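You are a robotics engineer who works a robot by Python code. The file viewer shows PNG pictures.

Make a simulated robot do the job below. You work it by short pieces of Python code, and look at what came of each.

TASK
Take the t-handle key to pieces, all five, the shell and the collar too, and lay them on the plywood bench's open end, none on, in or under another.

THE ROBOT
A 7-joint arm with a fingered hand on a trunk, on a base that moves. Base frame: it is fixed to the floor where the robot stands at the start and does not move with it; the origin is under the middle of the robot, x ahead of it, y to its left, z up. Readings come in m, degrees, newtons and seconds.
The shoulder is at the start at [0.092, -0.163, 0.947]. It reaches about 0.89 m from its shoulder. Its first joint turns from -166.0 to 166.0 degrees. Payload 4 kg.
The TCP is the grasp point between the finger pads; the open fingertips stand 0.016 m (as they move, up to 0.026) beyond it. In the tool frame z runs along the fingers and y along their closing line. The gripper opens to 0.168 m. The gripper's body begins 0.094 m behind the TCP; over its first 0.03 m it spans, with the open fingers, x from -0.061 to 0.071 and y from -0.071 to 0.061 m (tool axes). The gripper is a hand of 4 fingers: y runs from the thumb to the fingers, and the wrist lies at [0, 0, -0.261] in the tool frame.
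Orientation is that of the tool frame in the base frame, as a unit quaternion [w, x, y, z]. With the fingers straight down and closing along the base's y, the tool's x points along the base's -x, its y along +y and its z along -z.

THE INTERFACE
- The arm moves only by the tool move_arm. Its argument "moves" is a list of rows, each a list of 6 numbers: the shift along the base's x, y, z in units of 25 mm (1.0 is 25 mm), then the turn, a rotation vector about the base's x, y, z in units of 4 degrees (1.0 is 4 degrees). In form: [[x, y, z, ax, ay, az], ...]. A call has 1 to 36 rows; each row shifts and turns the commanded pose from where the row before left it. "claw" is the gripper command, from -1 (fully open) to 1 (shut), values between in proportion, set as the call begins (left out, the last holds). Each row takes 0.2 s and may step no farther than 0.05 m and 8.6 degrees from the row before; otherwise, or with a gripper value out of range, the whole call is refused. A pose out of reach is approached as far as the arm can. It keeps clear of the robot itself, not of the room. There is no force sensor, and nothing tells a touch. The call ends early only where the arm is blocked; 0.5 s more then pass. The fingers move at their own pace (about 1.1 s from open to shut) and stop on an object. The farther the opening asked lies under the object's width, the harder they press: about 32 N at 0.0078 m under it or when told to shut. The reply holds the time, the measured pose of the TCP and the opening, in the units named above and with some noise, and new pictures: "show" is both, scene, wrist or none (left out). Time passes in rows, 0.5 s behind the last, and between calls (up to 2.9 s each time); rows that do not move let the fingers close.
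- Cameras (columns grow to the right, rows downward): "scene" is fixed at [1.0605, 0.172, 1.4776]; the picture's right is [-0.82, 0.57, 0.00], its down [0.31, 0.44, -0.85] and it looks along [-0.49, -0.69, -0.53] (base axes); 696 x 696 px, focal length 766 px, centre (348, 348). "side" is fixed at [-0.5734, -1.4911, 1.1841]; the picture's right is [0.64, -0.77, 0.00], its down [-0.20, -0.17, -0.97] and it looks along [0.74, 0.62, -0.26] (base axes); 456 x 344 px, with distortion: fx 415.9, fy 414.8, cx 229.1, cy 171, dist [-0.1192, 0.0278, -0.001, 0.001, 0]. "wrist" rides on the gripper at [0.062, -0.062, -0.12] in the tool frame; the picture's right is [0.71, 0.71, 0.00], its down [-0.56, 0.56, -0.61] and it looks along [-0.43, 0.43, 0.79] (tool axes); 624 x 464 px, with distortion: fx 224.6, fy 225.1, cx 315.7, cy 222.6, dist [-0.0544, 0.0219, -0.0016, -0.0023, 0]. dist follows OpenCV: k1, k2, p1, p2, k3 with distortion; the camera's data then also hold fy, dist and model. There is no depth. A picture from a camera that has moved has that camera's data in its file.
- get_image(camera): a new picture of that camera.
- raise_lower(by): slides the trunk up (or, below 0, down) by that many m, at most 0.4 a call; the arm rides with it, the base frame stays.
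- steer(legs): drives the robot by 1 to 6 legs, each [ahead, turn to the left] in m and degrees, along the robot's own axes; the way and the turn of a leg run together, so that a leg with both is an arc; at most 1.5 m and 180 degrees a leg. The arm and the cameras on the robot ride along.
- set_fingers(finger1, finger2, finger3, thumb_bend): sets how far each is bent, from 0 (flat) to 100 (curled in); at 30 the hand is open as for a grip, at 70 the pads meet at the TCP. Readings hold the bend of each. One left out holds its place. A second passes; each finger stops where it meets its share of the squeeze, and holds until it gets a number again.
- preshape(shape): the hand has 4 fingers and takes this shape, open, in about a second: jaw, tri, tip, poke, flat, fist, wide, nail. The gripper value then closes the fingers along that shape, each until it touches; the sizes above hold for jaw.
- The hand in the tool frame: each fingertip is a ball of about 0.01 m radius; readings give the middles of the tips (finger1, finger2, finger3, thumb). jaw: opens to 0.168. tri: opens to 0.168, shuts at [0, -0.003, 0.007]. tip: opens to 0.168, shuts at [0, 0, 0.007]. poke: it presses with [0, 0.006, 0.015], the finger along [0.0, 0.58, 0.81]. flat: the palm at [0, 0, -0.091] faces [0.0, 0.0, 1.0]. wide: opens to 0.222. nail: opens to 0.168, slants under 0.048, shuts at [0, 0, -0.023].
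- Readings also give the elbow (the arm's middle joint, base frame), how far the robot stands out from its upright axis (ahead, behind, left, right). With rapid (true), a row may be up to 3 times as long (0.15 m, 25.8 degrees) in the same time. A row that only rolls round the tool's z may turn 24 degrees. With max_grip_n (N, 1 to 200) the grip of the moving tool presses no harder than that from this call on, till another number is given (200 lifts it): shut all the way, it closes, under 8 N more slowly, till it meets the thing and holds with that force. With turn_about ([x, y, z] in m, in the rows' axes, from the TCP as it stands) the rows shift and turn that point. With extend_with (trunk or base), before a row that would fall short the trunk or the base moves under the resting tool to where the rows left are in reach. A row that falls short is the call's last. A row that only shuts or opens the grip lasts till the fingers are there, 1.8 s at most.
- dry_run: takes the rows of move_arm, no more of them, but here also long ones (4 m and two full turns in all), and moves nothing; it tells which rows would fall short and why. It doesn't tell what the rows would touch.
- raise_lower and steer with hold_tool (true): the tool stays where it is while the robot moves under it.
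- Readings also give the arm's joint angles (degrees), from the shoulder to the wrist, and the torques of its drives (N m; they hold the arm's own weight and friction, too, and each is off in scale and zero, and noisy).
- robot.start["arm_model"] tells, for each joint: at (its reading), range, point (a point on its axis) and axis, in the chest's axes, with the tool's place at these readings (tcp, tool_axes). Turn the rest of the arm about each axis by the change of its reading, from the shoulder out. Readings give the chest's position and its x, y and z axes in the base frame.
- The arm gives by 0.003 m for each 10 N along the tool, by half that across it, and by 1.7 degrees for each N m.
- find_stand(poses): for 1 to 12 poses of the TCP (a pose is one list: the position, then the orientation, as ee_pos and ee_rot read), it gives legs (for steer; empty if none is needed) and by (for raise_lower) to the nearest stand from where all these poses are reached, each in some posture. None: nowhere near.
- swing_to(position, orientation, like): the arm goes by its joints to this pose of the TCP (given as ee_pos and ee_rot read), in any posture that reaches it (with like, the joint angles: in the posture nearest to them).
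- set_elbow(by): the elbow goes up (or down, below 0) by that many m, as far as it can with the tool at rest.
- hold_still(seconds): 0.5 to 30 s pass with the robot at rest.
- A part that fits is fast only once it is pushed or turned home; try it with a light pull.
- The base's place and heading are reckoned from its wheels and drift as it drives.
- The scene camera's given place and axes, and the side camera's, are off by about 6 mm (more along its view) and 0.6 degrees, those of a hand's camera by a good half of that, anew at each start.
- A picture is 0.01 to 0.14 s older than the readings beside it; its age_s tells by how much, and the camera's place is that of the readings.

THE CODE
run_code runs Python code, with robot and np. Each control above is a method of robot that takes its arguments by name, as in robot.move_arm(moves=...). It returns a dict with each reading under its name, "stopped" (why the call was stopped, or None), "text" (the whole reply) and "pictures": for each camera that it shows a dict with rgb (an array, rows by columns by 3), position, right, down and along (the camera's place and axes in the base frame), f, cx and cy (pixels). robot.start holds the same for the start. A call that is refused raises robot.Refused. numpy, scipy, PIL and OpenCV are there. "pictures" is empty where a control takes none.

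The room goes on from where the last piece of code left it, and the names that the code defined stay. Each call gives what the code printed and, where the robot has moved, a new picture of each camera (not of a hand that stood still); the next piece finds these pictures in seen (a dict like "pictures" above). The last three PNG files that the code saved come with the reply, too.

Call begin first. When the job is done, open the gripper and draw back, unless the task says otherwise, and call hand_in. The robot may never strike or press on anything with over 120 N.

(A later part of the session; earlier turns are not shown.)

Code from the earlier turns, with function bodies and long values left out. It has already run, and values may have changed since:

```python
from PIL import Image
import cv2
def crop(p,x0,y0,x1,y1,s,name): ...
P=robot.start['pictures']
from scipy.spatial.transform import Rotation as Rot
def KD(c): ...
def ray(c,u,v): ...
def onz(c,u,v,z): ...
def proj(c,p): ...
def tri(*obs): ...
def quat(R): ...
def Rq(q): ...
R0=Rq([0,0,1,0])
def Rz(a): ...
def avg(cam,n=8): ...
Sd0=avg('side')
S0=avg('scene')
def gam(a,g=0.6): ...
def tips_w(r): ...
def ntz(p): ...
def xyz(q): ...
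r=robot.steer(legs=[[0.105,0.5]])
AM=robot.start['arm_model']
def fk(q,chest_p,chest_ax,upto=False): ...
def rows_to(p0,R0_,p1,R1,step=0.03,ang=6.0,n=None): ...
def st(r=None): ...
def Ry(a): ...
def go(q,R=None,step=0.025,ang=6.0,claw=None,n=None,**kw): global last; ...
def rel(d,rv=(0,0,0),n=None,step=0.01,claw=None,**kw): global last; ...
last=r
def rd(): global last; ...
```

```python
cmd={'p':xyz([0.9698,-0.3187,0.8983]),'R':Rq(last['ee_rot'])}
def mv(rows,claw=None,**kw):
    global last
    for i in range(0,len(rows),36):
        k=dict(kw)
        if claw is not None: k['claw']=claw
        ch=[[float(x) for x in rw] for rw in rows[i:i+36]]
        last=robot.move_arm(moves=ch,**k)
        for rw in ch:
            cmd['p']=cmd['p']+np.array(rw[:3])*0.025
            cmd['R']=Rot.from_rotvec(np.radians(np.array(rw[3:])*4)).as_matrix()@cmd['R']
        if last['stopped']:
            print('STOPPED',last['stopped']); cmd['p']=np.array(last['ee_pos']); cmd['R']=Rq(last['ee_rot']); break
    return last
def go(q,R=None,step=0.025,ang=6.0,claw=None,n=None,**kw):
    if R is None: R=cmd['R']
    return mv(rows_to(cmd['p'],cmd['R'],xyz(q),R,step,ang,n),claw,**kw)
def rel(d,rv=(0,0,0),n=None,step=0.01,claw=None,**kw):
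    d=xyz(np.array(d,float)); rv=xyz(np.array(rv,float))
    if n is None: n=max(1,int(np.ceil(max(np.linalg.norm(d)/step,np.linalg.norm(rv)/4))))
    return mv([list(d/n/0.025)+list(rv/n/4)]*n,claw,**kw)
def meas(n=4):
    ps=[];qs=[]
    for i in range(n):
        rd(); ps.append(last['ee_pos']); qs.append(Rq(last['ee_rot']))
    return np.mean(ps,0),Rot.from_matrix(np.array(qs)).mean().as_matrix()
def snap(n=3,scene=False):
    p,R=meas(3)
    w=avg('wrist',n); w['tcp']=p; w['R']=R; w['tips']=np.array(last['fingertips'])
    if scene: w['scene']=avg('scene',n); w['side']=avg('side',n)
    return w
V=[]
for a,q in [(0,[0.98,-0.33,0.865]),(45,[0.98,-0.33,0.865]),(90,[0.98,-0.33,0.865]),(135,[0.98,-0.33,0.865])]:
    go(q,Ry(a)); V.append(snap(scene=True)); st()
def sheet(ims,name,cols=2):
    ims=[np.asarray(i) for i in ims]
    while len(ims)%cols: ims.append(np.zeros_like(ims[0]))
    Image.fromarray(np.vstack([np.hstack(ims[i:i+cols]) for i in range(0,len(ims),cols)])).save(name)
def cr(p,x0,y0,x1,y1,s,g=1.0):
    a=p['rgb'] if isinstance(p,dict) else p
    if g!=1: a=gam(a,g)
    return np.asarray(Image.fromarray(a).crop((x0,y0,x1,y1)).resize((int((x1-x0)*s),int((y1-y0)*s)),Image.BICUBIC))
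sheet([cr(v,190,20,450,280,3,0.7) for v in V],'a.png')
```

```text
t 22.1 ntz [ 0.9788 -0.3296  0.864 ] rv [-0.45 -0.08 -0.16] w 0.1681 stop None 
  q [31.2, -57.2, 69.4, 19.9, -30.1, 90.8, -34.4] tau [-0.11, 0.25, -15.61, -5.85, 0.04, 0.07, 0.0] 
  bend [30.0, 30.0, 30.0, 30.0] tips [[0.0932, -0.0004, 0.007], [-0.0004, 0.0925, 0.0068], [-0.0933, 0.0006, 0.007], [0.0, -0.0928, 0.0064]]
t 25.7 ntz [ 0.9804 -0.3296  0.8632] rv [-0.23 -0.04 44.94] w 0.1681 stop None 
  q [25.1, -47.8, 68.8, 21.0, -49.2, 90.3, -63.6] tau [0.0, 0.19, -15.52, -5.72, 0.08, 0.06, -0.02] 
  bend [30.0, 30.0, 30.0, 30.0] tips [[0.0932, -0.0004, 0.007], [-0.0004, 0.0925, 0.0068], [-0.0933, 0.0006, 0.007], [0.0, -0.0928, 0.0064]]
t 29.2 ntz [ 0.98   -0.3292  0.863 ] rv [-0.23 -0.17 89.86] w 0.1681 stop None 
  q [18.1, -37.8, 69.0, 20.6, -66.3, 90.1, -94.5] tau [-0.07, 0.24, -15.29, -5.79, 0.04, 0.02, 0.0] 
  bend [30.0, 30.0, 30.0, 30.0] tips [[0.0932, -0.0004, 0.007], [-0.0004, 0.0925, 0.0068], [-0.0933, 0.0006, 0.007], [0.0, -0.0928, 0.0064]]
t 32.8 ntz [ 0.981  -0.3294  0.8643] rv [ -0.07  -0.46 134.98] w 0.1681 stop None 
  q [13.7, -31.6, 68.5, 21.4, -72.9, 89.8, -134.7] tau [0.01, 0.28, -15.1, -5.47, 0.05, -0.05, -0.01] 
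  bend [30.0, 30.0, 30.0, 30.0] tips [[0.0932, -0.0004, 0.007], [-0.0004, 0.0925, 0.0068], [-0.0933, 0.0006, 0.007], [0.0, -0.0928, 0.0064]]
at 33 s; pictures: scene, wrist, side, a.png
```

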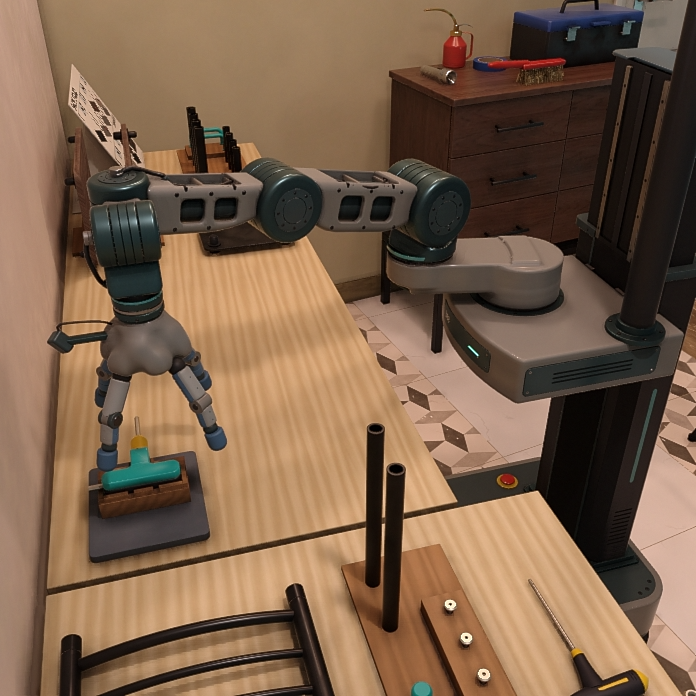

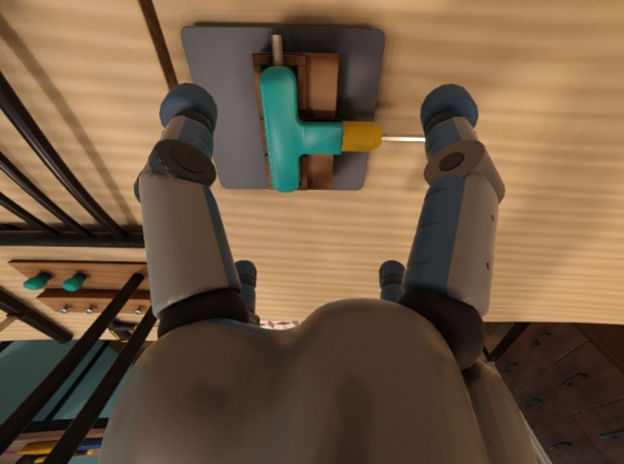

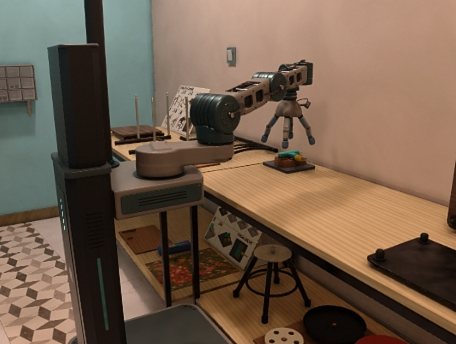

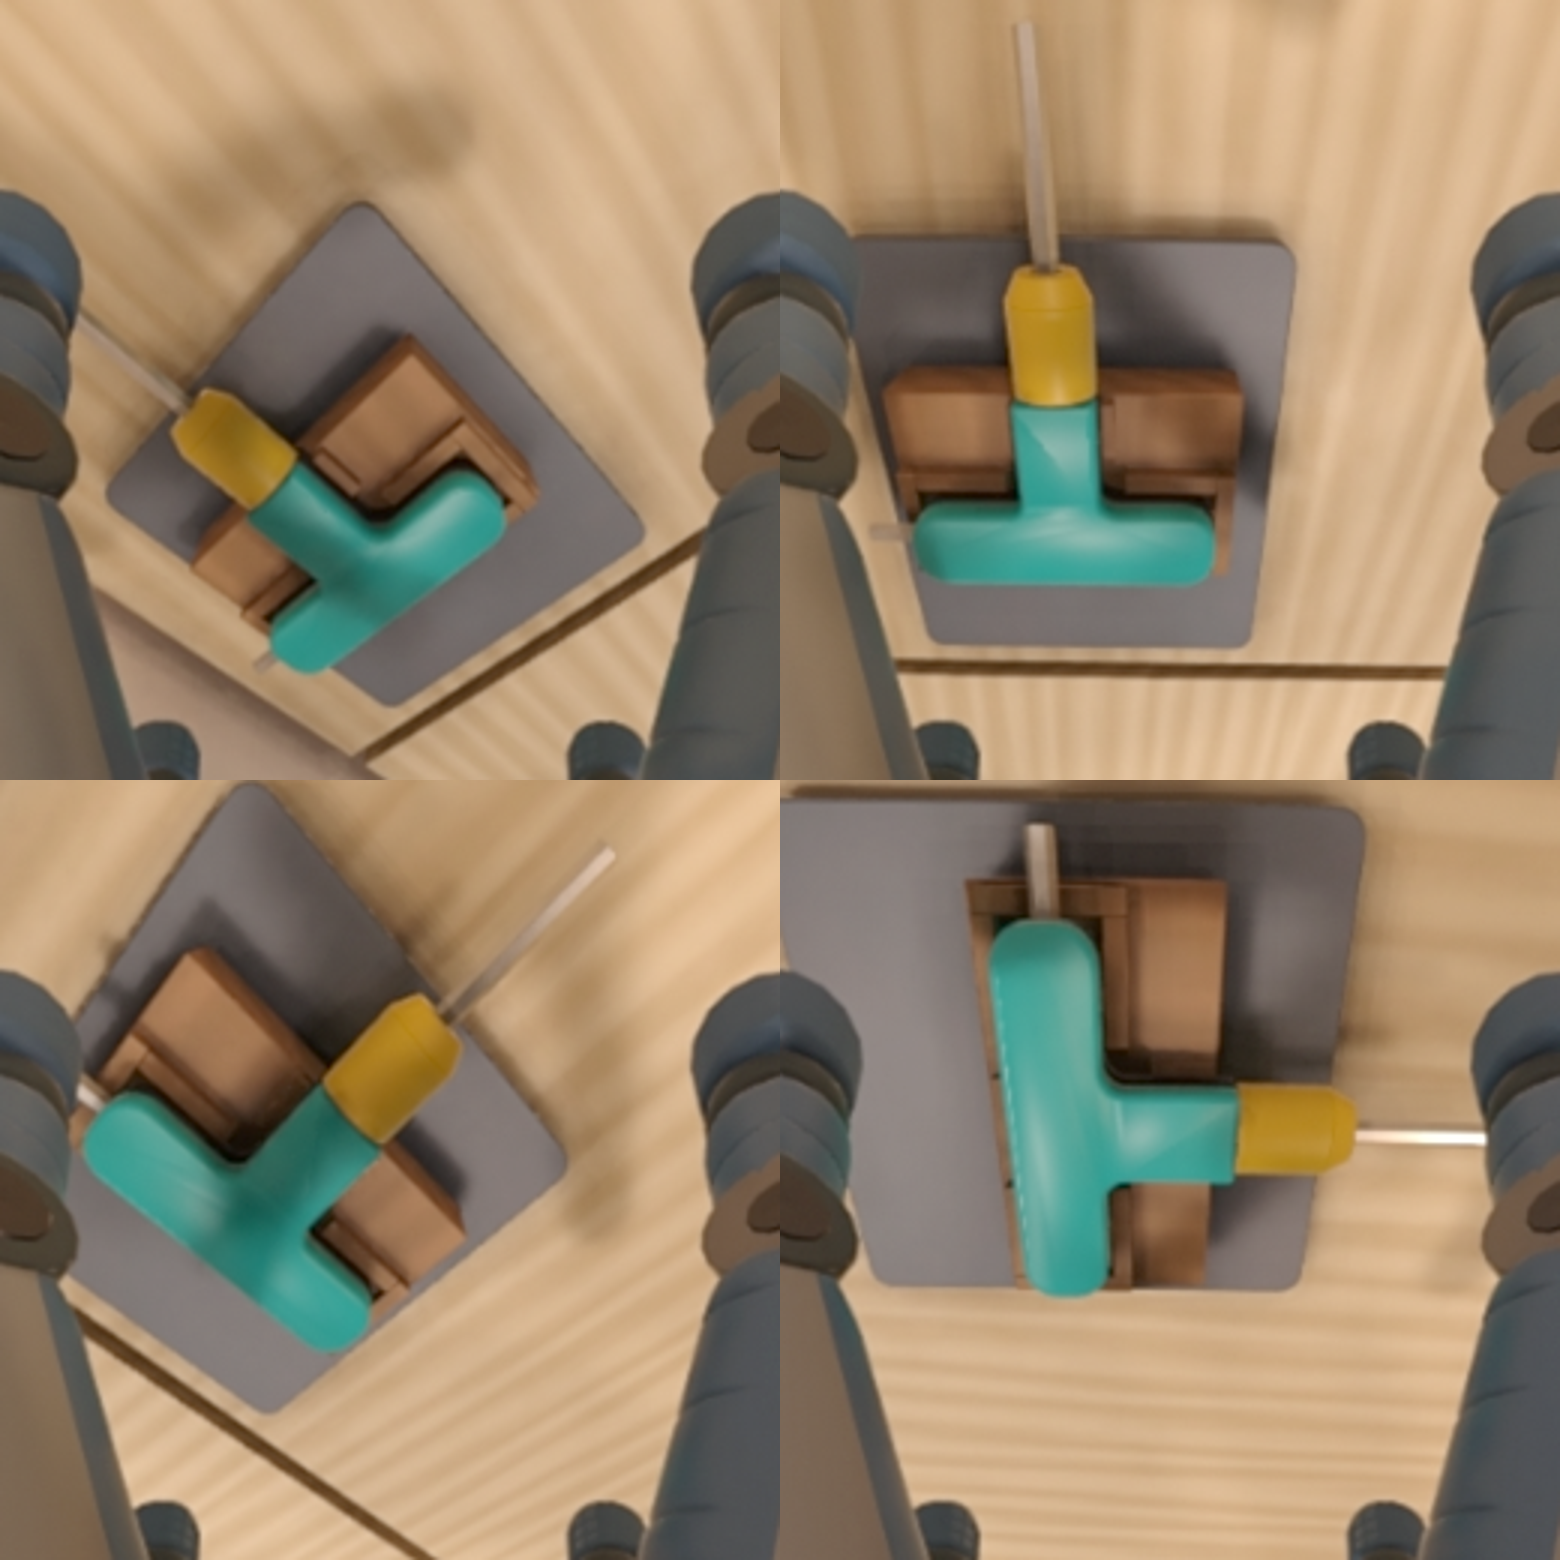

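```python
print('cam housing',ntz(tri((seen['scene'],58,342),(seen['side'],306,103))[0]))
go([0.97,-0.33,0.865],Ry(60))
for a,q in [(0,[0.97,-0.33,0.865]),(-45,[0.97,-0.31,0.865]),(-90,[0.98,-0.29,0.865]),(-135,[0.98,-0.28,0.865])]:
    go(q,Ry(a)); V.append(snap(scene=True)); st()
sheet([cr(v,190,20,450,280,3,0.7) for v in V[4:]],'a.png')
```

```text
cam housing [ 1.0682 -0.3143  1.0094]
t 40.2 ntz [ 0.9703 -0.3281  0.8632] rv [-0.34 -0.06 -0.05] w 0.1681 stop None 
  q [36.5, -65.1, 71.2, 18.1, -19.7, 90.8, -42.2] tau [-0.11, 0.12, -15.92, -6.09, 0.03, 0.06, 0.01] 
  bend [30.0, 30.0, 30.0, 30.0] tips [[0.0932, -0.0004, 0.007], [-0.0004, 0.0925, 0.0068], [-0.0933, 0.0006, 0.007], [0.0, -0.0928, 0.0064]]
t 43.6 ntz [ 0.971  -0.3089  0.8655] rv [ -0.33  -0.18 -45.02] w 0.1681 stop None 
  q [33.2, -64.7, 70.2, 18.0, -7.8, 92.0, -6.3] tau [-0.06, 0.17, -15.91, -5.93, 0.07, 0.09, 0.0] 
  bend [30.0, 30.0, 30.0, 30.0] tips [[0.0932, -0.0004, 0.007], [-0.0004, 0.0925, 0.0068], [-0.0933, 0.0006, 0.007], [0.0, -0.0928, 0.0064]]
t 47.2 ntz [ 0.9802 -0.2876  0.865 ] rv [ -0.04   0.25 -89.98] w 0.1681 stop None 
  q [22.8, -57.9, 66.2, 23.5, 21.1, 90.4, 13.4] tau [-0.04, 0.25, -15.55, -5.95, 0.05, 0.03, -0.02] 
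  bend [30.0, 30.0, 30.0, 30.0] tips [[0.0932, -0.0004, 0.007], [-0.0004, 0.0925, 0.0068], [-0.0933, 0.0006, 0.007], [0.0, -0.0928, 0.0064]]
t 50.6 ntz [ 0.9797 -0.2781  0.8648] rv [  -0.07    0.43 -135.17] w 0.1681 stop None 
  q [15.2, -52.2, 66.3, 23.4, 42.3, 90.4, 39.4] tau [0.07, 0.03, -15.44, -5.86, 0.03, 0.05, 0.04] 
  bend [30.0, 30.0, 30.0, 30.0] tips [[0.0932, -0.0004, 0.007], [-0.0004, 0.0925, 0.0068], [-0.0933, 0.0006, 0.007], [0.0, -0.0928, 0.0064]]
at 51 s; pictures: scene, wrist, side, a.png
```

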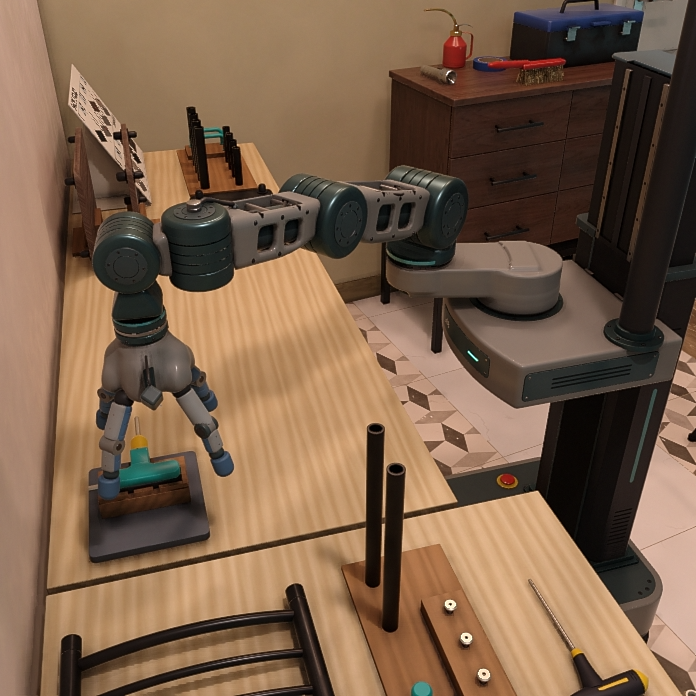

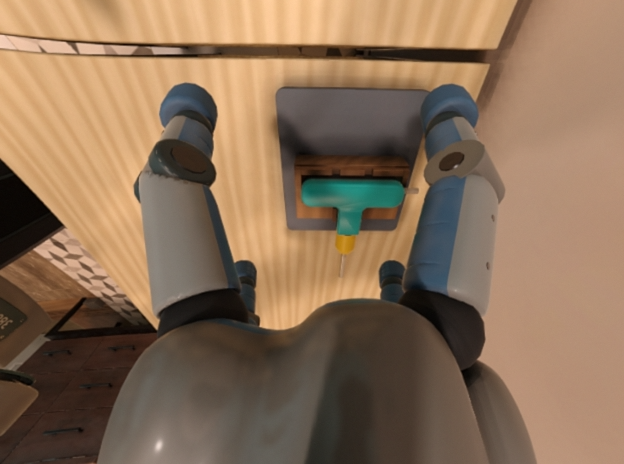

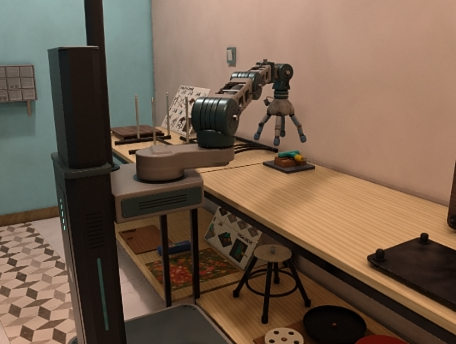

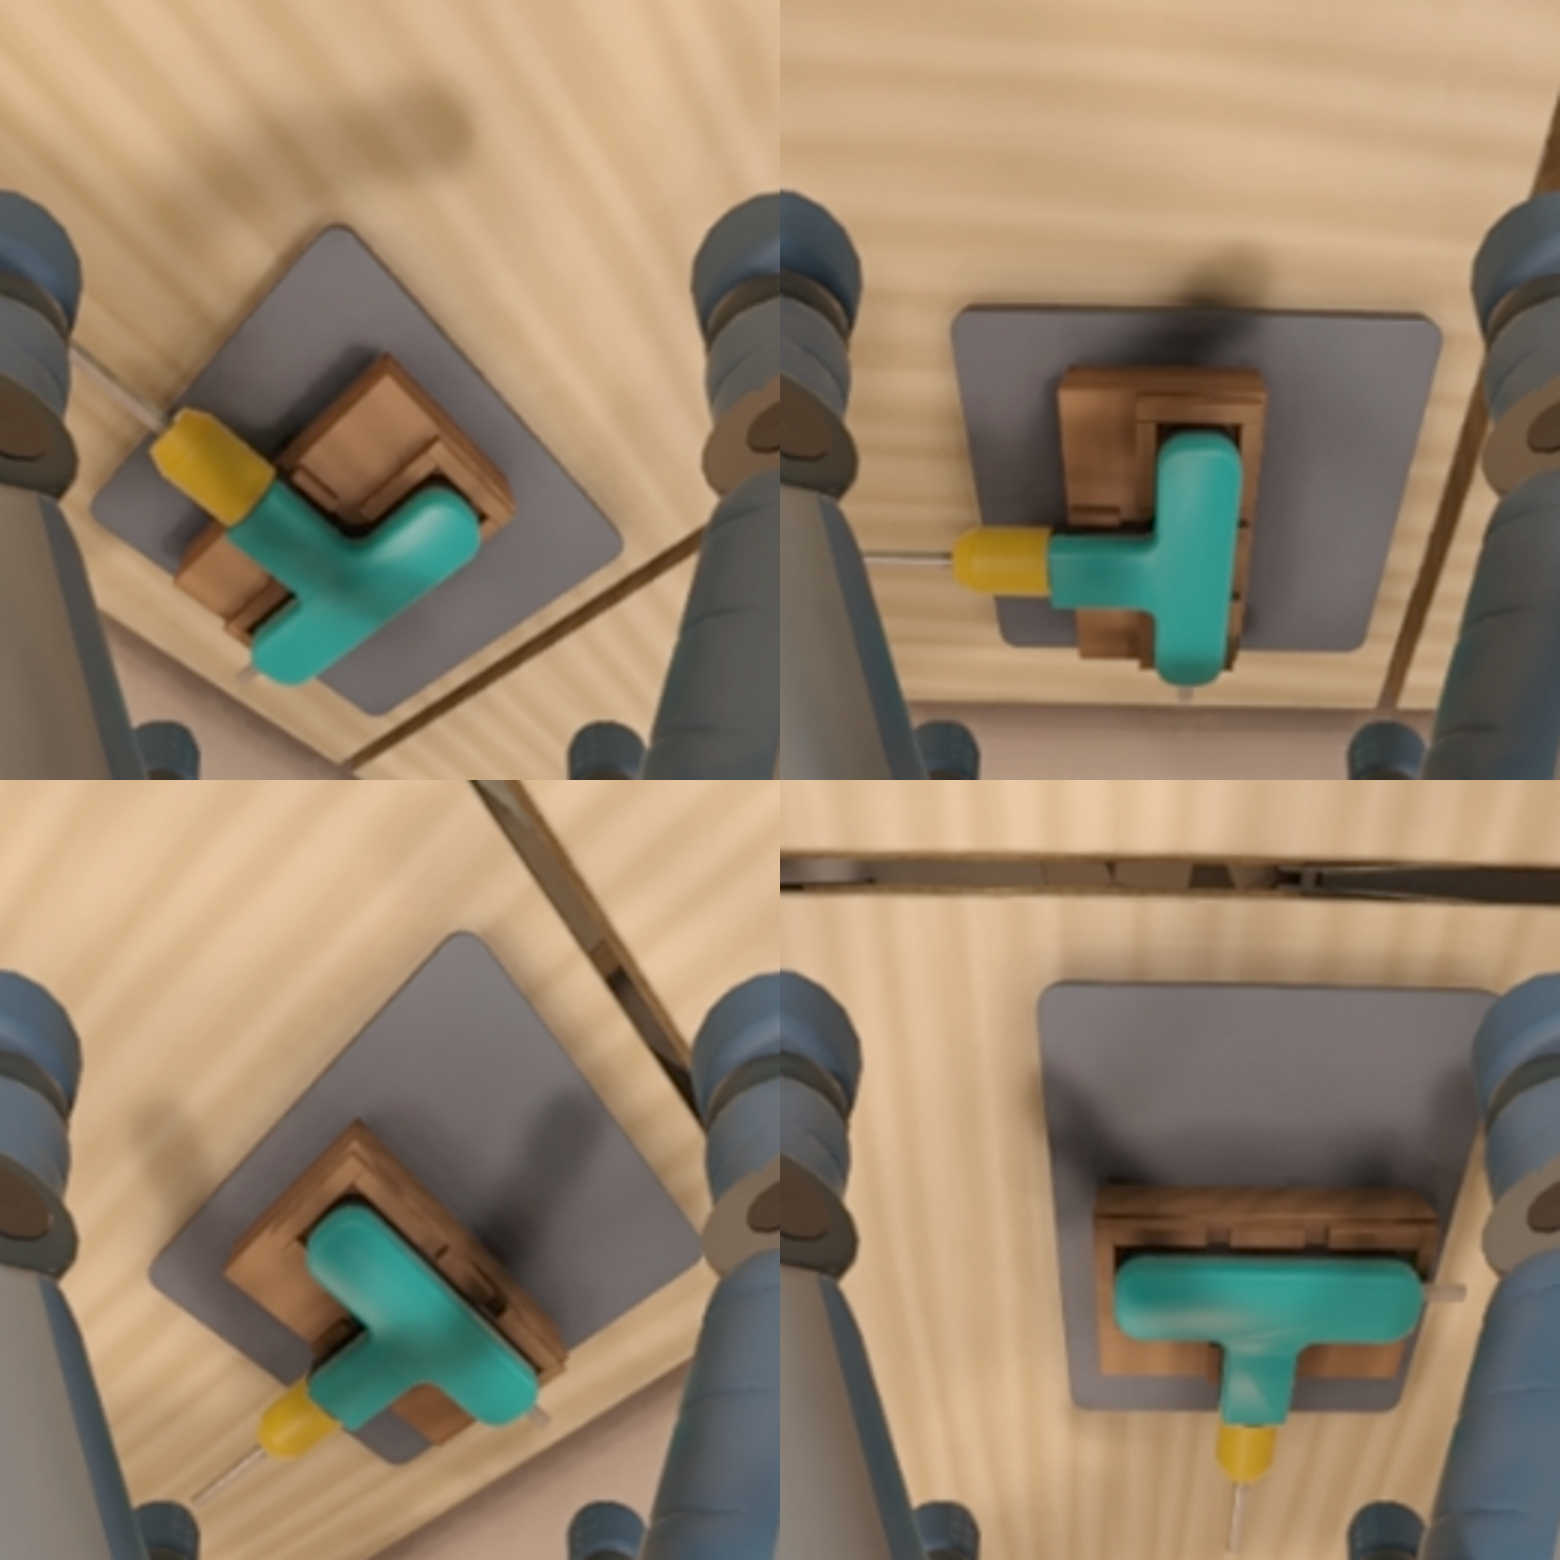

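```python
from scipy.optimize import least_squares
def tp(i,x,y):
    j=i%4; return (190+(x-780*(j%2))/3-0.5,20+(y-780*(j//2))/3-0.5)
O={'ltip':{1:(1022,22),2:(611,851),6:(195,1503),7:(1231,1553)},
'stip':{0:(255,668),1:(870,532),3:(1040,824),4:(240,680),5:(1186,700),6:(546,1421),7:(1465,1292)},
'w_nm':{0:(410,343),1:(1243,391),2:(463,1238),3:(1205,1284),4:(385,362),5:(1059,389),6:(225,1271),7:(1100,1375)},
'w_fm':{0:(192,562),1:(884,388),2:(194,950),3:(1226,882),4:(175,580),5:(1080,658),6:(438,1446),7:(1398,1377)},
'w_np':{5:(1266,389),6:(356,1135),7:(1094,1215)},
'w_fp':{3:(966,879),7:(1438,1219)},
'p_nm':{0:(360,205),1:(1289,249),2:(568,1165),3:(1296,1284),4:(335,228),5:(957,319),6:(150,1273),7:(1077,1407)},
'p_fm':{0:(108,493),2:(247,783),3:(1357,815),4:(91,510),5:(1007,642),6:(397,1465),7:(1396,1407)},
'p_np':{0:(643,535),1:(1247,643),2:(267,1414),3:(882,1280),4:(622,548),5:(1436,326),6:(463,932),7:(1044,991)},
'p_fp':{0:(390,706),1:(934,638),4:(375,715),5:(1359,646)},
}
Wc0=np.array([0.062,-0.062,-0.12])
w=P['wrist']; Rt=Rq(robot.start['ee_rot'])
WR0=Rt.T@np.stack([w['right'],w['down'],w['along']],1)
Wp0=np.mean([v['R'].T@(np.array(v['position'])-v['tcp']) for v in V],0)
WR0=Rot.from_matrix(np.array([v['R'].T@np.stack([v['right'],v['down'],v['along']],1) for v in V])).mean().as_matrix()
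print(Wp0,WR0)
cal=np.zeros(6)
def wc(v,x=None):
    x=cal if x is None else x
    c=dict(v); R=v['R']@Rot.from_rotvec(x[3:6]).as_matrix()@WR0
    c['position']=v['tcp']+v['R']@(Wp0+x[:3]); c['right'],c['down'],c['along']=R.T
    return c
names=list(O)
X0=[tri(*[(V[i],*tp(i,*uv)) for i,uv in O[k].items()])[0] for k in names]
def res(x):
    out=list(x[:3]/0.003*0.5)+list(x[3:6]/0.006*0.5)
    cs=[wc(v,x) for v in V]
    for j,k in enumerate(names):
        for i,uv in O[k].items():
            out+=list(proj(cs[i],x[6+3*j:9+3*j])[0]-tp(i,*uv))
    return np.array(out)
x0=np.r_[np.zeros(6),np.ravel(X0)]
print(np.std(res(x0)))
s=least_squares(res,x0,loss='soft_l1',x_scale=0.001)
print(np.std(s.fun),s.x[:3],np.degrees(s.x[3:6]))
cov=np.linalg.inv(s.jac.T@s.jac)*0.25; print(np.sqrt(np.diag(cov))[:9])
for j,k in enumerate(names): print(k,ntz(X0[j]),ntz(s.x[6+3*j:9+3*j]))
cal=s.x[:6].copy()
v=V[0]; print(proj(wc(v),v['tcp']+v['tips']@v['R'].T))
```

```text
[ 0.0608 -0.0617 -0.119 ] [[ 0.7075 -0.557  -0.435 ]
 [ 0.7067  0.5576  0.4355]
 [-0.     -0.6155  0.7882]]
1.3490726472011667
0.7537236928764026 [ 0.0019 -0.0014 -0.0004] [ 0.7083  0.0448 -0.0102]
[0.0009 0.0008 0.003  0.003  0.0028 0.0045 0.0006 0.0009 0.0035]
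ltip [ 1.0112 -0.4292  0.7959] [ 1.0113 -0.4335  0.786 ]
stip [ 1.0782 -0.3003  0.7929] [ 1.0815 -0.2998  0.7842]
w_nm [ 0.9565 -0.3429  0.78  ] [ 0.955  -0.3437  0.7709]
w_fm [ 1.067  -0.3437  0.7801] [ 1.0703 -0.3446  0.7706]
w_np [ 0.9585 -0.278   0.7806] [ 0.956  -0.2769  0.7726]
w_fp [ 1.0686 -0.2818  0.7811] [ 1.071  -0.2784  0.7731]
p_nm [ 0.9427 -0.3781  0.7561] [ 0.9407 -0.3807  0.7452]
p_fm [ 1.0814 -0.3794  0.755 ] [ 1.0855 -0.3817  0.7439]
p_np [ 0.9441 -0.2206  0.7559] [ 0.942  -0.2163  0.7448]
p_fp [ 1.085  -0.2186  0.7511] [ 1.0883 -0.2168  0.7419]
[[444.0992 109.9047]
 [391.6347 275.8746]
 [242.1548 275.3609]
 [191.6904 110.    ]]
at 51 s; pictures: none, as the robot has not moved
```

```python
def Rv(rv): return Rot.from_rotvec(np.radians(xyz(np.array(rv,float)))).as_matrix()
print([ntz(onz(Sd0,*uv,0.25)) for uv in [(204.8,238.8),(244.2,270.7)]])
go([0.96,-0.33,0.90],Ry(-45))
R1=Rv([0,-35,0])@Ry(-45); print(ntz(R1[:,2]))
go([0.95,-0.35,0.90],R1)
go([0.95,-0.35,0.85],R1); V.append(snap(scene=True)); st()
print(ntz(tips_w(last)))
go([0.95,-0.35,0.90],R1)
go([0.95,-0.42,0.90],Ry(0))
R2=Rv([30,0,0])@Ry(45); print(ntz(R2[:,2]))
rows=rows_to(cmd['p'],cmd['R'],xyz([0.98,-0.42,0.86]),R2)
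print(robot.dry_run(moves=rows)['text'])
sheet([cr(V[-1],190,60,450,320,5,0.7)],'a.png',1)
```

```text
[array([0.8868, 0.2327, 0.25  ]), array([ 0.8798, -0.17  ,  0.25  ])]
[ 0.5736  0.     -0.8192]
t 58.3 ntz [ 0.9498 -0.3482  0.8484] rv [ 13.65 -33.14 -43.65] w 0.1681 stop None 
  q [68.1, -113.0, 48.9, 70.4, 28.0, 31.1, -21.5] tau [-0.04, 0.19, -14.51, -6.22, 0.68, -0.99, 0.0] 
  bend [30.0, 30.0, 30.0, 30.0] tips [[0.0932, -0.0004, 0.007], [-0.0004, 0.0925, 0.0068], [-0.0933, 0.0006, 0.007], [0.0, -0.0928, 0.0064]]
[[ 0.8996 -0.2825  0.8047]
 [ 1.0076 -0.2831  0.8804]
 [ 1.0081 -0.4138  0.8807]
 [ 0.8996 -0.4138  0.8056]]
[-0.     0.5   -0.866]
every row is in reach
fingertips at the last pose, as now bent (base frame): [[0.705, -0.749, 0.82], [0.743, -0.641, 0.886], [0.866, -0.685, 0.886], [0.829, -0.793, 0.82]]
at 62 s; pictures: scene, wrist, side, a.png
```

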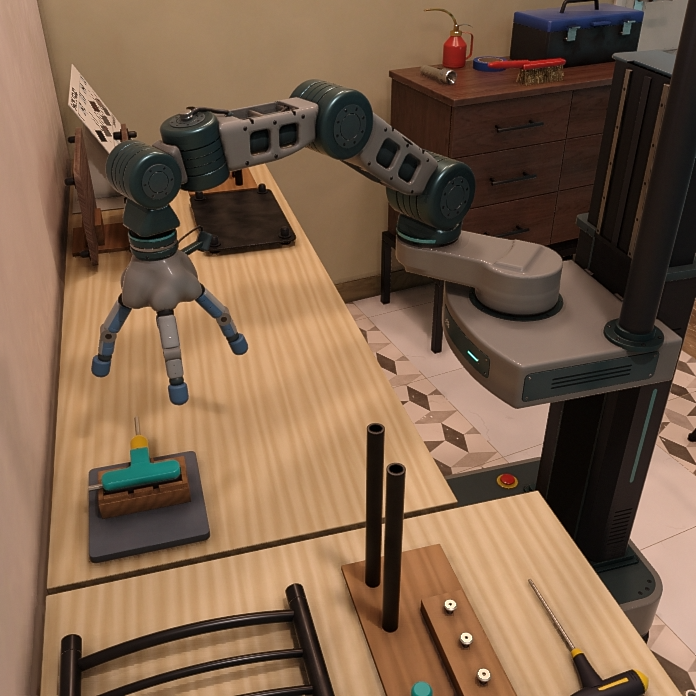

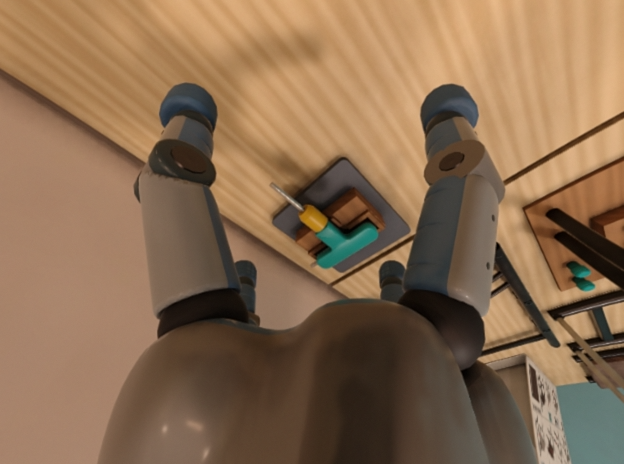

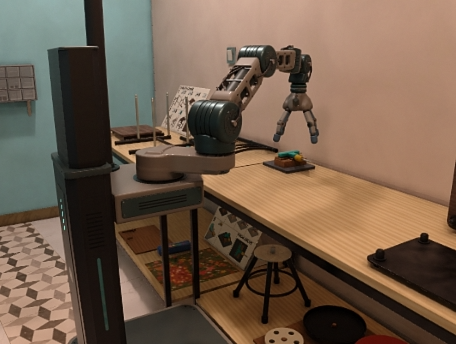

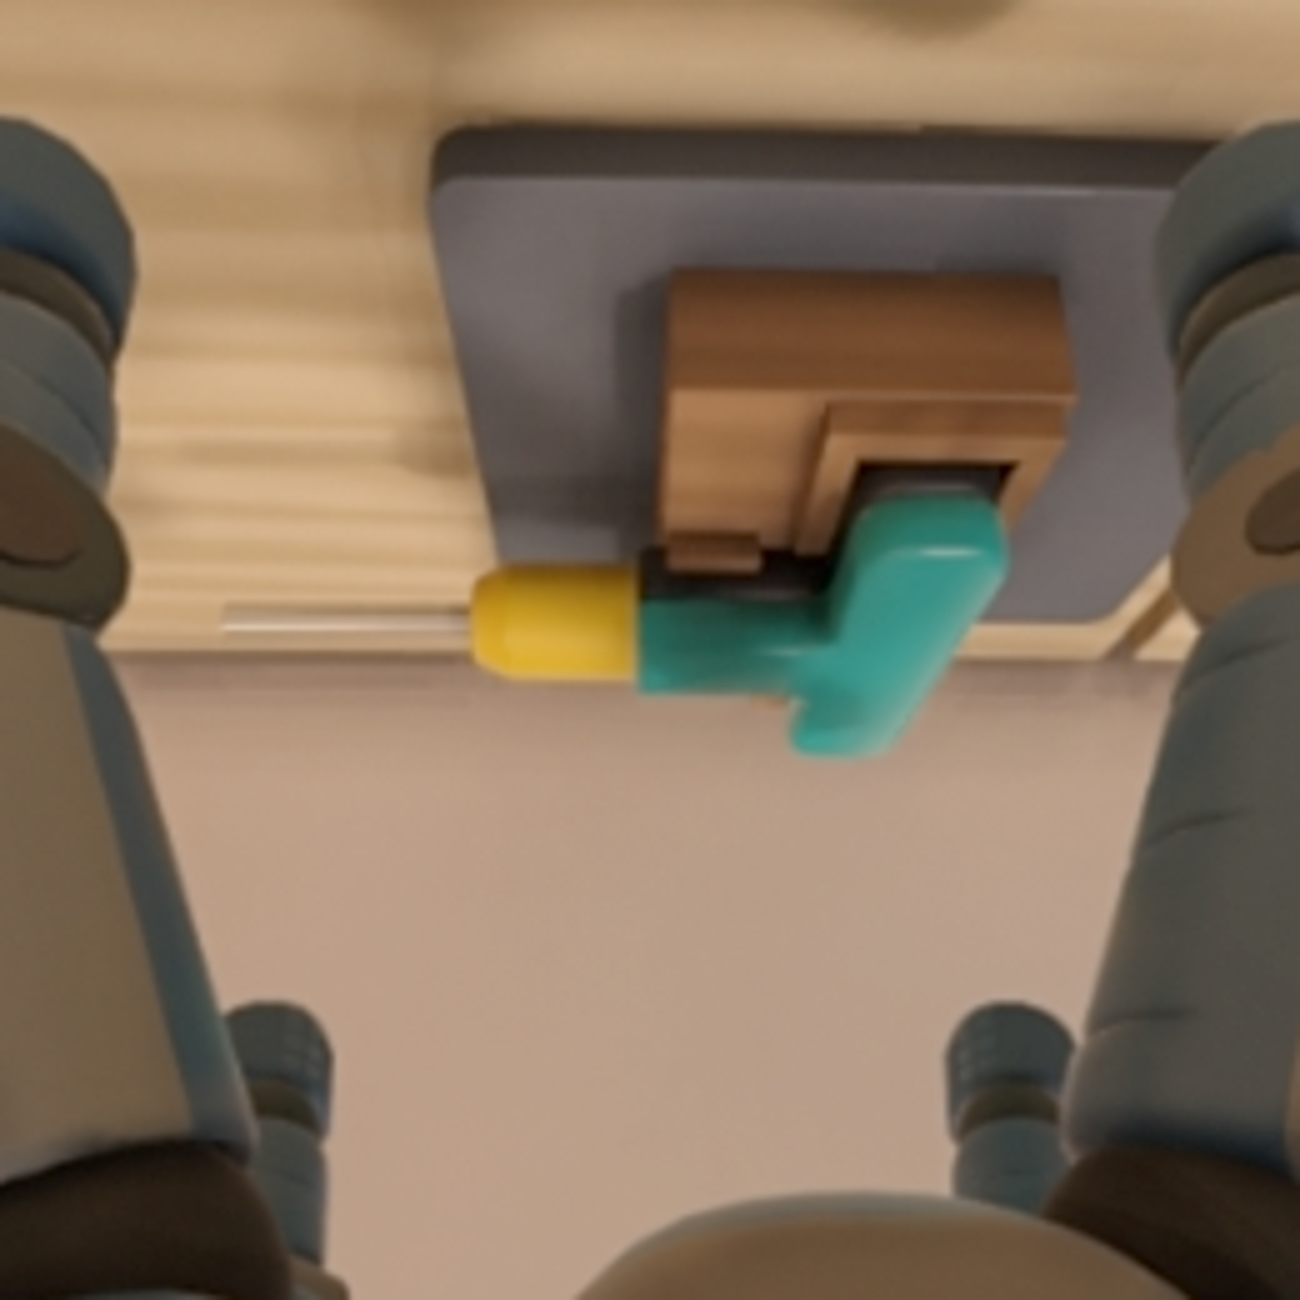

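```python
V.append(snap(scene=True))
go([0.98,-0.42,0.87],R2); V.append(snap(scene=True)); st()
print(ntz(tips_w(last)))
crop(gam(V[10]['rgb'],0.7),220,120,420,320,6,'a.png')
crop(gam(V[9]['rgb'],0.7),250,130,430,290,6,'b.png')
```

```text
t 67.1 ntz [ 0.9796 -0.419   0.8703] rv [ 28.19 -11.93  43.82] w 0.1681 stop None 
  q [40.8, -41.2, 54.8, 53.0, -61.7, 55.7, -78.0] tau [0.1, 0.29, -14.34, -5.37, -0.59, -0.82, 0.01] 
  bend [30.0, 30.0, 30.0, 30.0] tips [[0.0932, -0.0004, 0.007], [-0.0004, 0.0925, 0.0068], [-0.0933, 0.0006, 0.007], [0.0, -0.0928, 0.0064]]
[[ 0.9139 -0.4727  0.8311]
 [ 0.9146 -0.3584  0.8969]
 [ 1.0453 -0.3582  0.8975]
 [ 1.0452 -0.473   0.8323]]
at 67 s; pictures: scene, wrist, side, a.png, b.png
```

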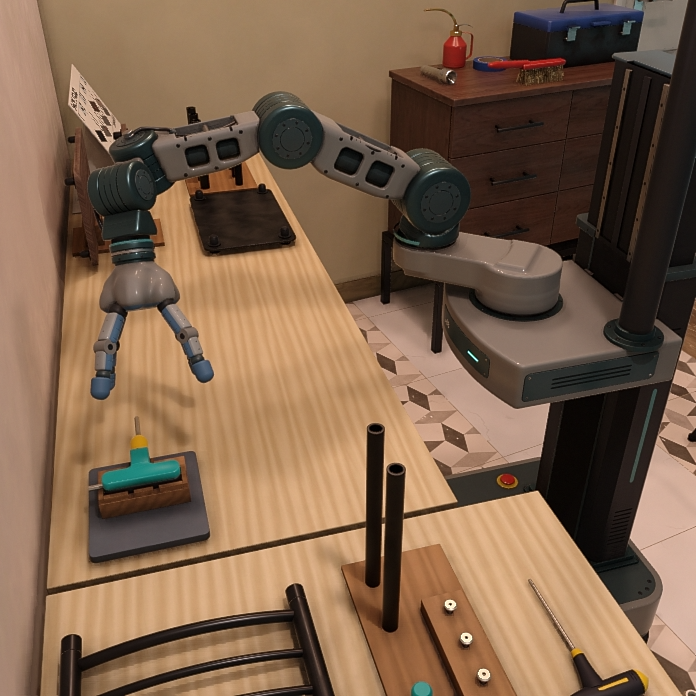

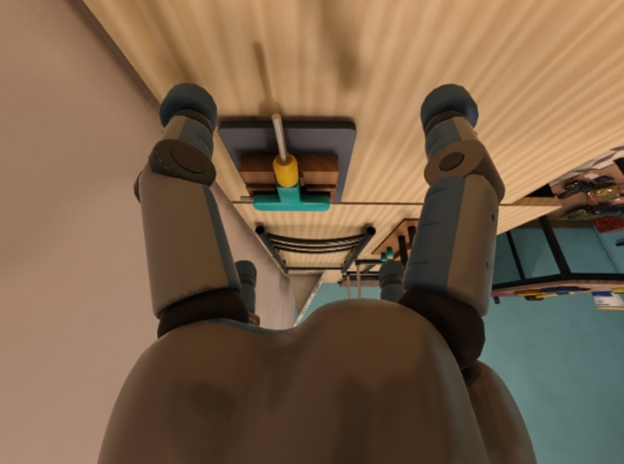

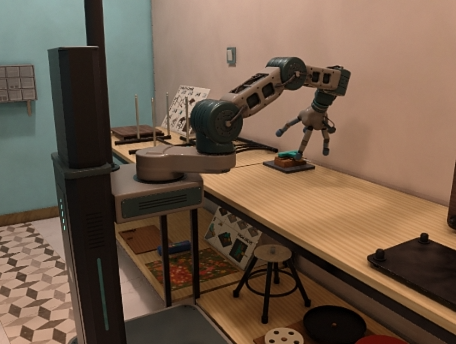

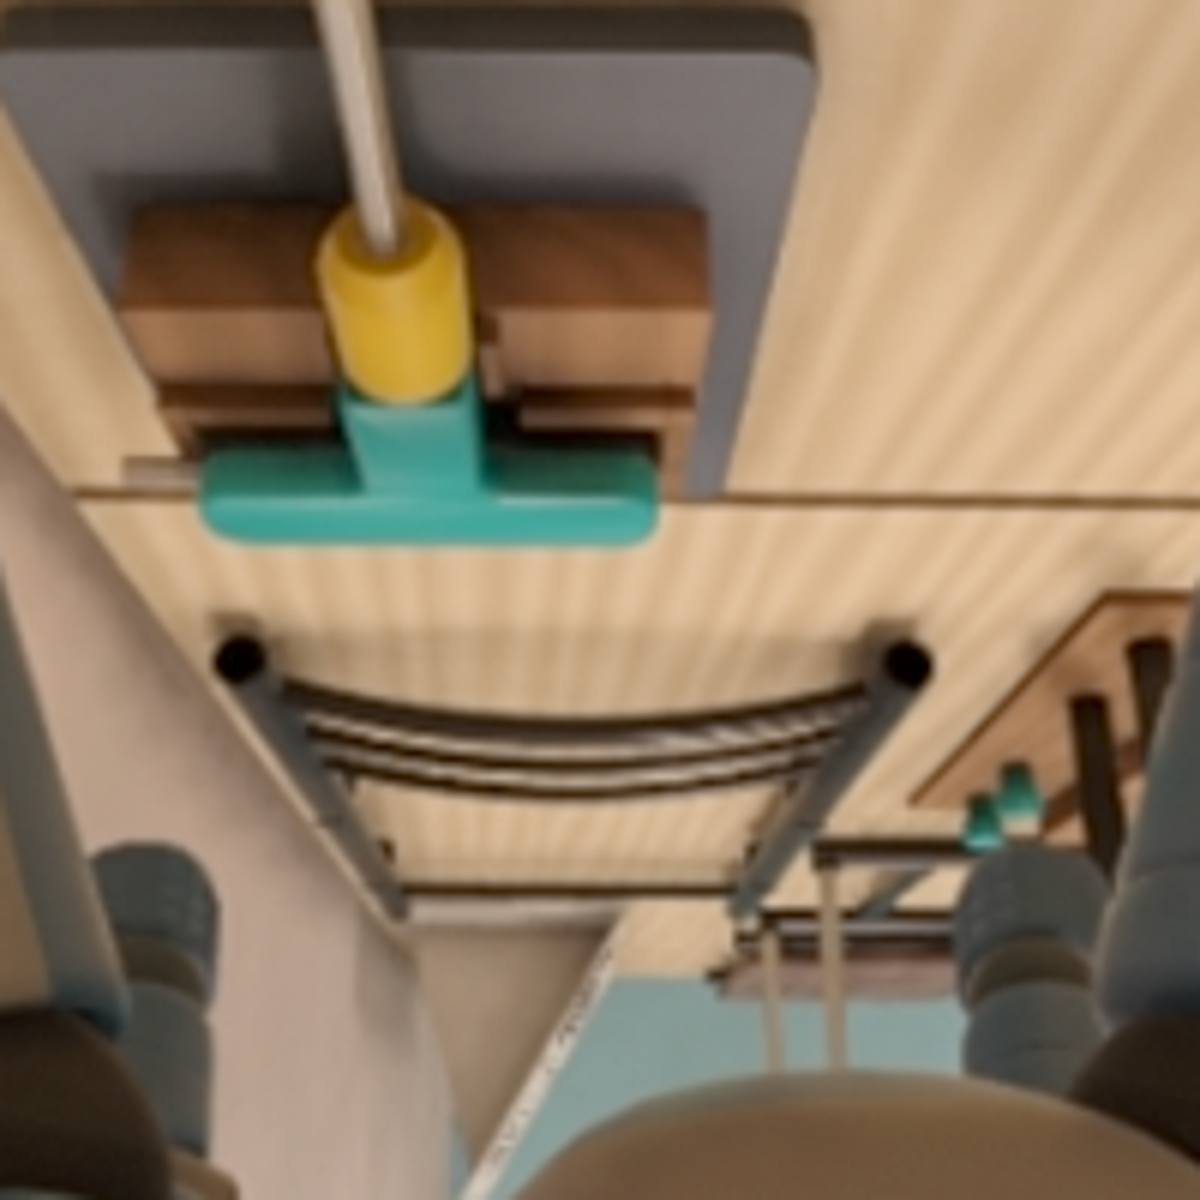

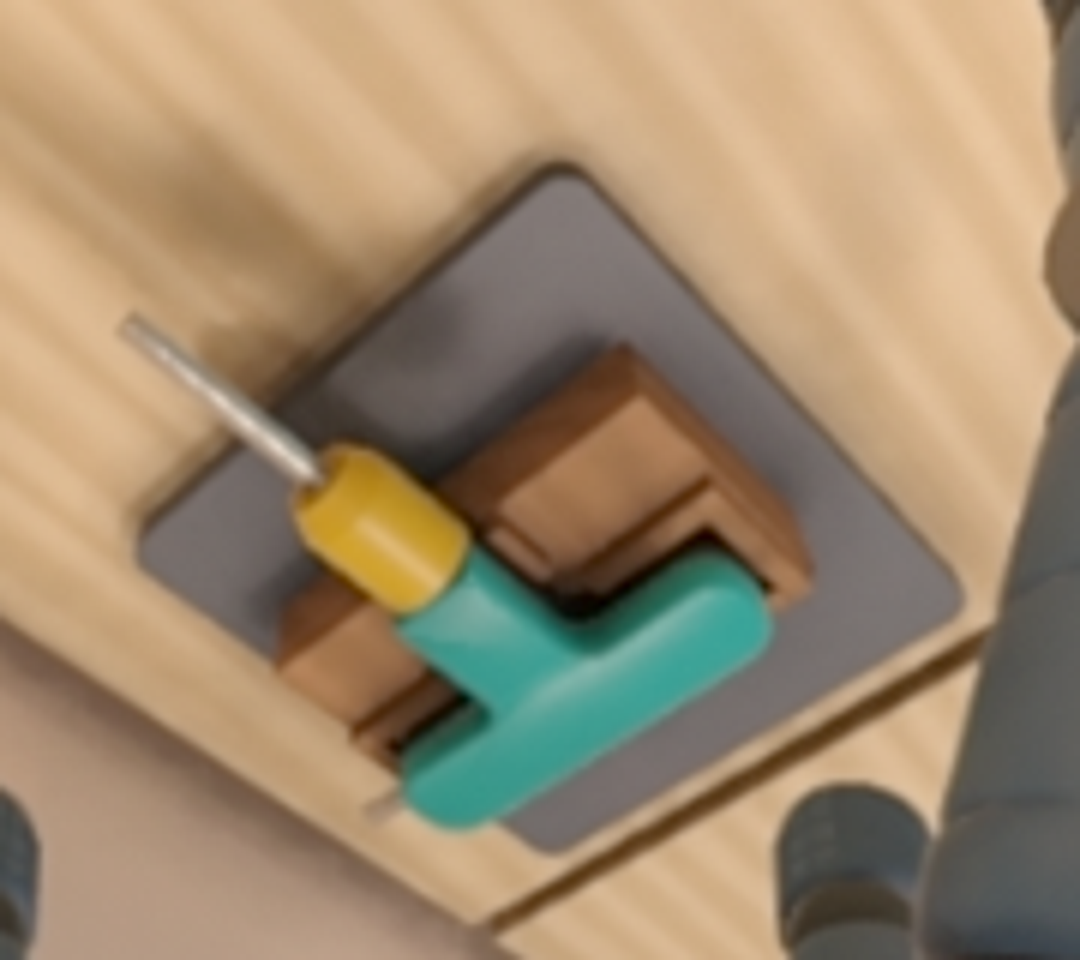

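```python
OB={k:{i:tp(i,*uv) for i,uv in d.items()} for k,d in O.items()}
def add(i,x0,y0,s,**d):
    for k,(x,y) in d.items(): OB.setdefault(k,{})[i]=(x0+x/s-0.5,y0+y/s-0.5)
add(8,190,60,5,ltip=(225,622),w_nm=(668,388),w_np=(1076,400),p_nm=(440,186),p_fp=(1105,618),b_nm=(672,268),b_np=(1058,277),junc=(473,620))
add(9,250,130,6,ltip=(128,323),stip=(368,815),w_nm=(643,390),w_fm=(277,668),w_np=(812,585),p_nm=(562,174),p_fm=(139,553),p_np=(960,603),p_fp=(548,851),b_nm=(624,342),junc=(318,480))
add(10,220,120,6,stip=(123,470),w_nm=(712,305),w_fm=(120,305),p_nm=(806,60),b_nm=(707,208),junc=(385,240))
add('S',80,410,8,ltip=(452,52),stip=(70,625),w_nm=(833,368),w_fm=(143,492),w_np=(868,620),w_fp=(160,755),b_np=(887,733))
add('S',70,400,6,p_nm=(748,310),p_fm=(116,420),p_np=(835,795),p_fp=(125,940))
for i,uv in {0:(190,405),1:(1045,270),2:(447,1015),5:(952,560)}.items(): OB['junc'][i]=tp(i,*uv)
scal=np.zeros(6)
def sc(c,x=None):
    x=scal if x is None else x
    c=dict(c); R=Rot.from_rotvec(x[3:6]).as_matrix()@np.stack([S0['right'],S0['down'],S0['along']],1)
    c['position']=np.array(S0['position'])+x[:3]; c['right'],c['down'],c['along']=R.T; return c
names=list(OB)
def cams(x): 
    d={i:wc(v,x[:6]) for i,v in enumerate(V)}; d['S']=sc(S0,x[6:12]); return d
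cs=cams(np.zeros(12))
X0=[tri(*[(cs[i],*uv) for i,uv in OB[k].items() if i!='S'])[0] if len([i for i in OB[k] if i!='S'])>1 else tri(*[(cs[i],*uv) for i,uv in OB[k].items()])[0] for k in names]
TS=[]
def res(x):
    out=list(x[:3]/0.003*0.5)+list(x[3:6]/0.006*0.5)+list(x[6:9]/0.02*0.5)+list(x[9:12]/0.02*0.5)
    cs=cams(x)
    for j,k in enumerate(names):
        for i,uv in OB[k].items():
            out+=list(proj(cs[i],x[12+3*j:15+3*j])[0]-uv)
    for p,uv in TS: out+=list((proj(cs['S'],p)[0]-uv)*0.7)
    return np.array(out)
x0=np.r_[np.zeros(12),np.ravel(X0)]
s=least_squares(res,x0,loss='soft_l1',x_scale=0.001)
print(np.std(s.fun),s.x[:3],np.degrees(s.x[3:6]),s.x[6:9],np.degrees(s.x[9:12]))
cov=np.linalg.inv(s.jac.T@s.jac)*0.4; print(np.sqrt(np.diag(cov))[:15])
for j,k in enumerate(names): print(k,ntz(X0[j]),ntz(s.x[12+3*j:15+3*j]))
cal=s.x[:6].copy(); scal=s.x[6:12].copy()
v=V[0]; print(proj(wc(v),v['tcp']+v['tips']@v['R'].T))
def mark(p,pts,x0,y0,x1,y1,s,g=1.0,col=(255,0,0),r=3):
    a=cr(p,x0,y0,x1,y1,s,g).copy()
    for u,v in proj(p,np.array(pts)):
        cv2.circle(a,(int((u+0.5-x0)*s),int((v+0.5-y0)*s)),r,col,-1)
    return a
sheet([mark(sc(V[i]['scene']),V[i]['tcp']+V[i]['tips']@V[i]['R'].T,60,330,280,510,3.5) for i in [0,5,8,9]],'a.png')
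```

```text
0.7485071401685263 [ 0.0025 -0.0027 -0.0098] [ 0.4065 -0.1251 -0.1069] [ 0.0268 -0.0231  0.007 ] [ 0.6133 -0.0665 -1.2166]
[0.0007 0.0006 0.0011 0.0028 0.0027 0.0028 0.0088 0.0061 0.0087 0.0076
 0.0077 0.0056 0.0005 0.0005 0.0008]
ltip [ 1.0102 -0.4294  0.7941] [ 1.0115 -0.4337  0.7959]
stip [ 1.078  -0.3     0.7924] [ 1.0816 -0.2997  0.7942]
w_nm [ 0.9558 -0.3425  0.7806] [ 0.9552 -0.3437  0.7814]
w_fm [ 1.0663 -0.3433  0.7801] [ 1.0704 -0.3445  0.7811]
w_np [ 0.9582 -0.2774  0.782 ] [ 0.9563 -0.2767  0.7825]
w_fp [ 1.0679 -0.2808  0.7807] [ 1.0709 -0.2783  0.7824]
p_nm [ 0.9419 -0.3779  0.7556] [ 0.9407 -0.3806  0.755 ]
p_fm [ 1.0811 -0.3792  0.7541] [ 1.0852 -0.3815  0.7548]
p_np [ 0.9434 -0.22    0.7554] [ 0.9419 -0.2164  0.755 ]
p_fp [ 1.0822 -0.2212  0.7553] [ 1.0869 -0.2175  0.7543]
b_nm [ 0.9558 -0.3431  0.7591] [ 0.9559 -0.343   0.757 ]
b_np [ 0.9476 -0.2775  0.7598] [ 0.9566 -0.2765  0.7568]
junc [ 1.01   -0.3803  0.7949] [ 1.0123 -0.3831  0.7962]
[[436.2537 107.5135]
 [388.5806 267.2134]
 [245.1735 266.7601]
 [200.0021 107.2298]]
at 67 s; pictures: a.png
```

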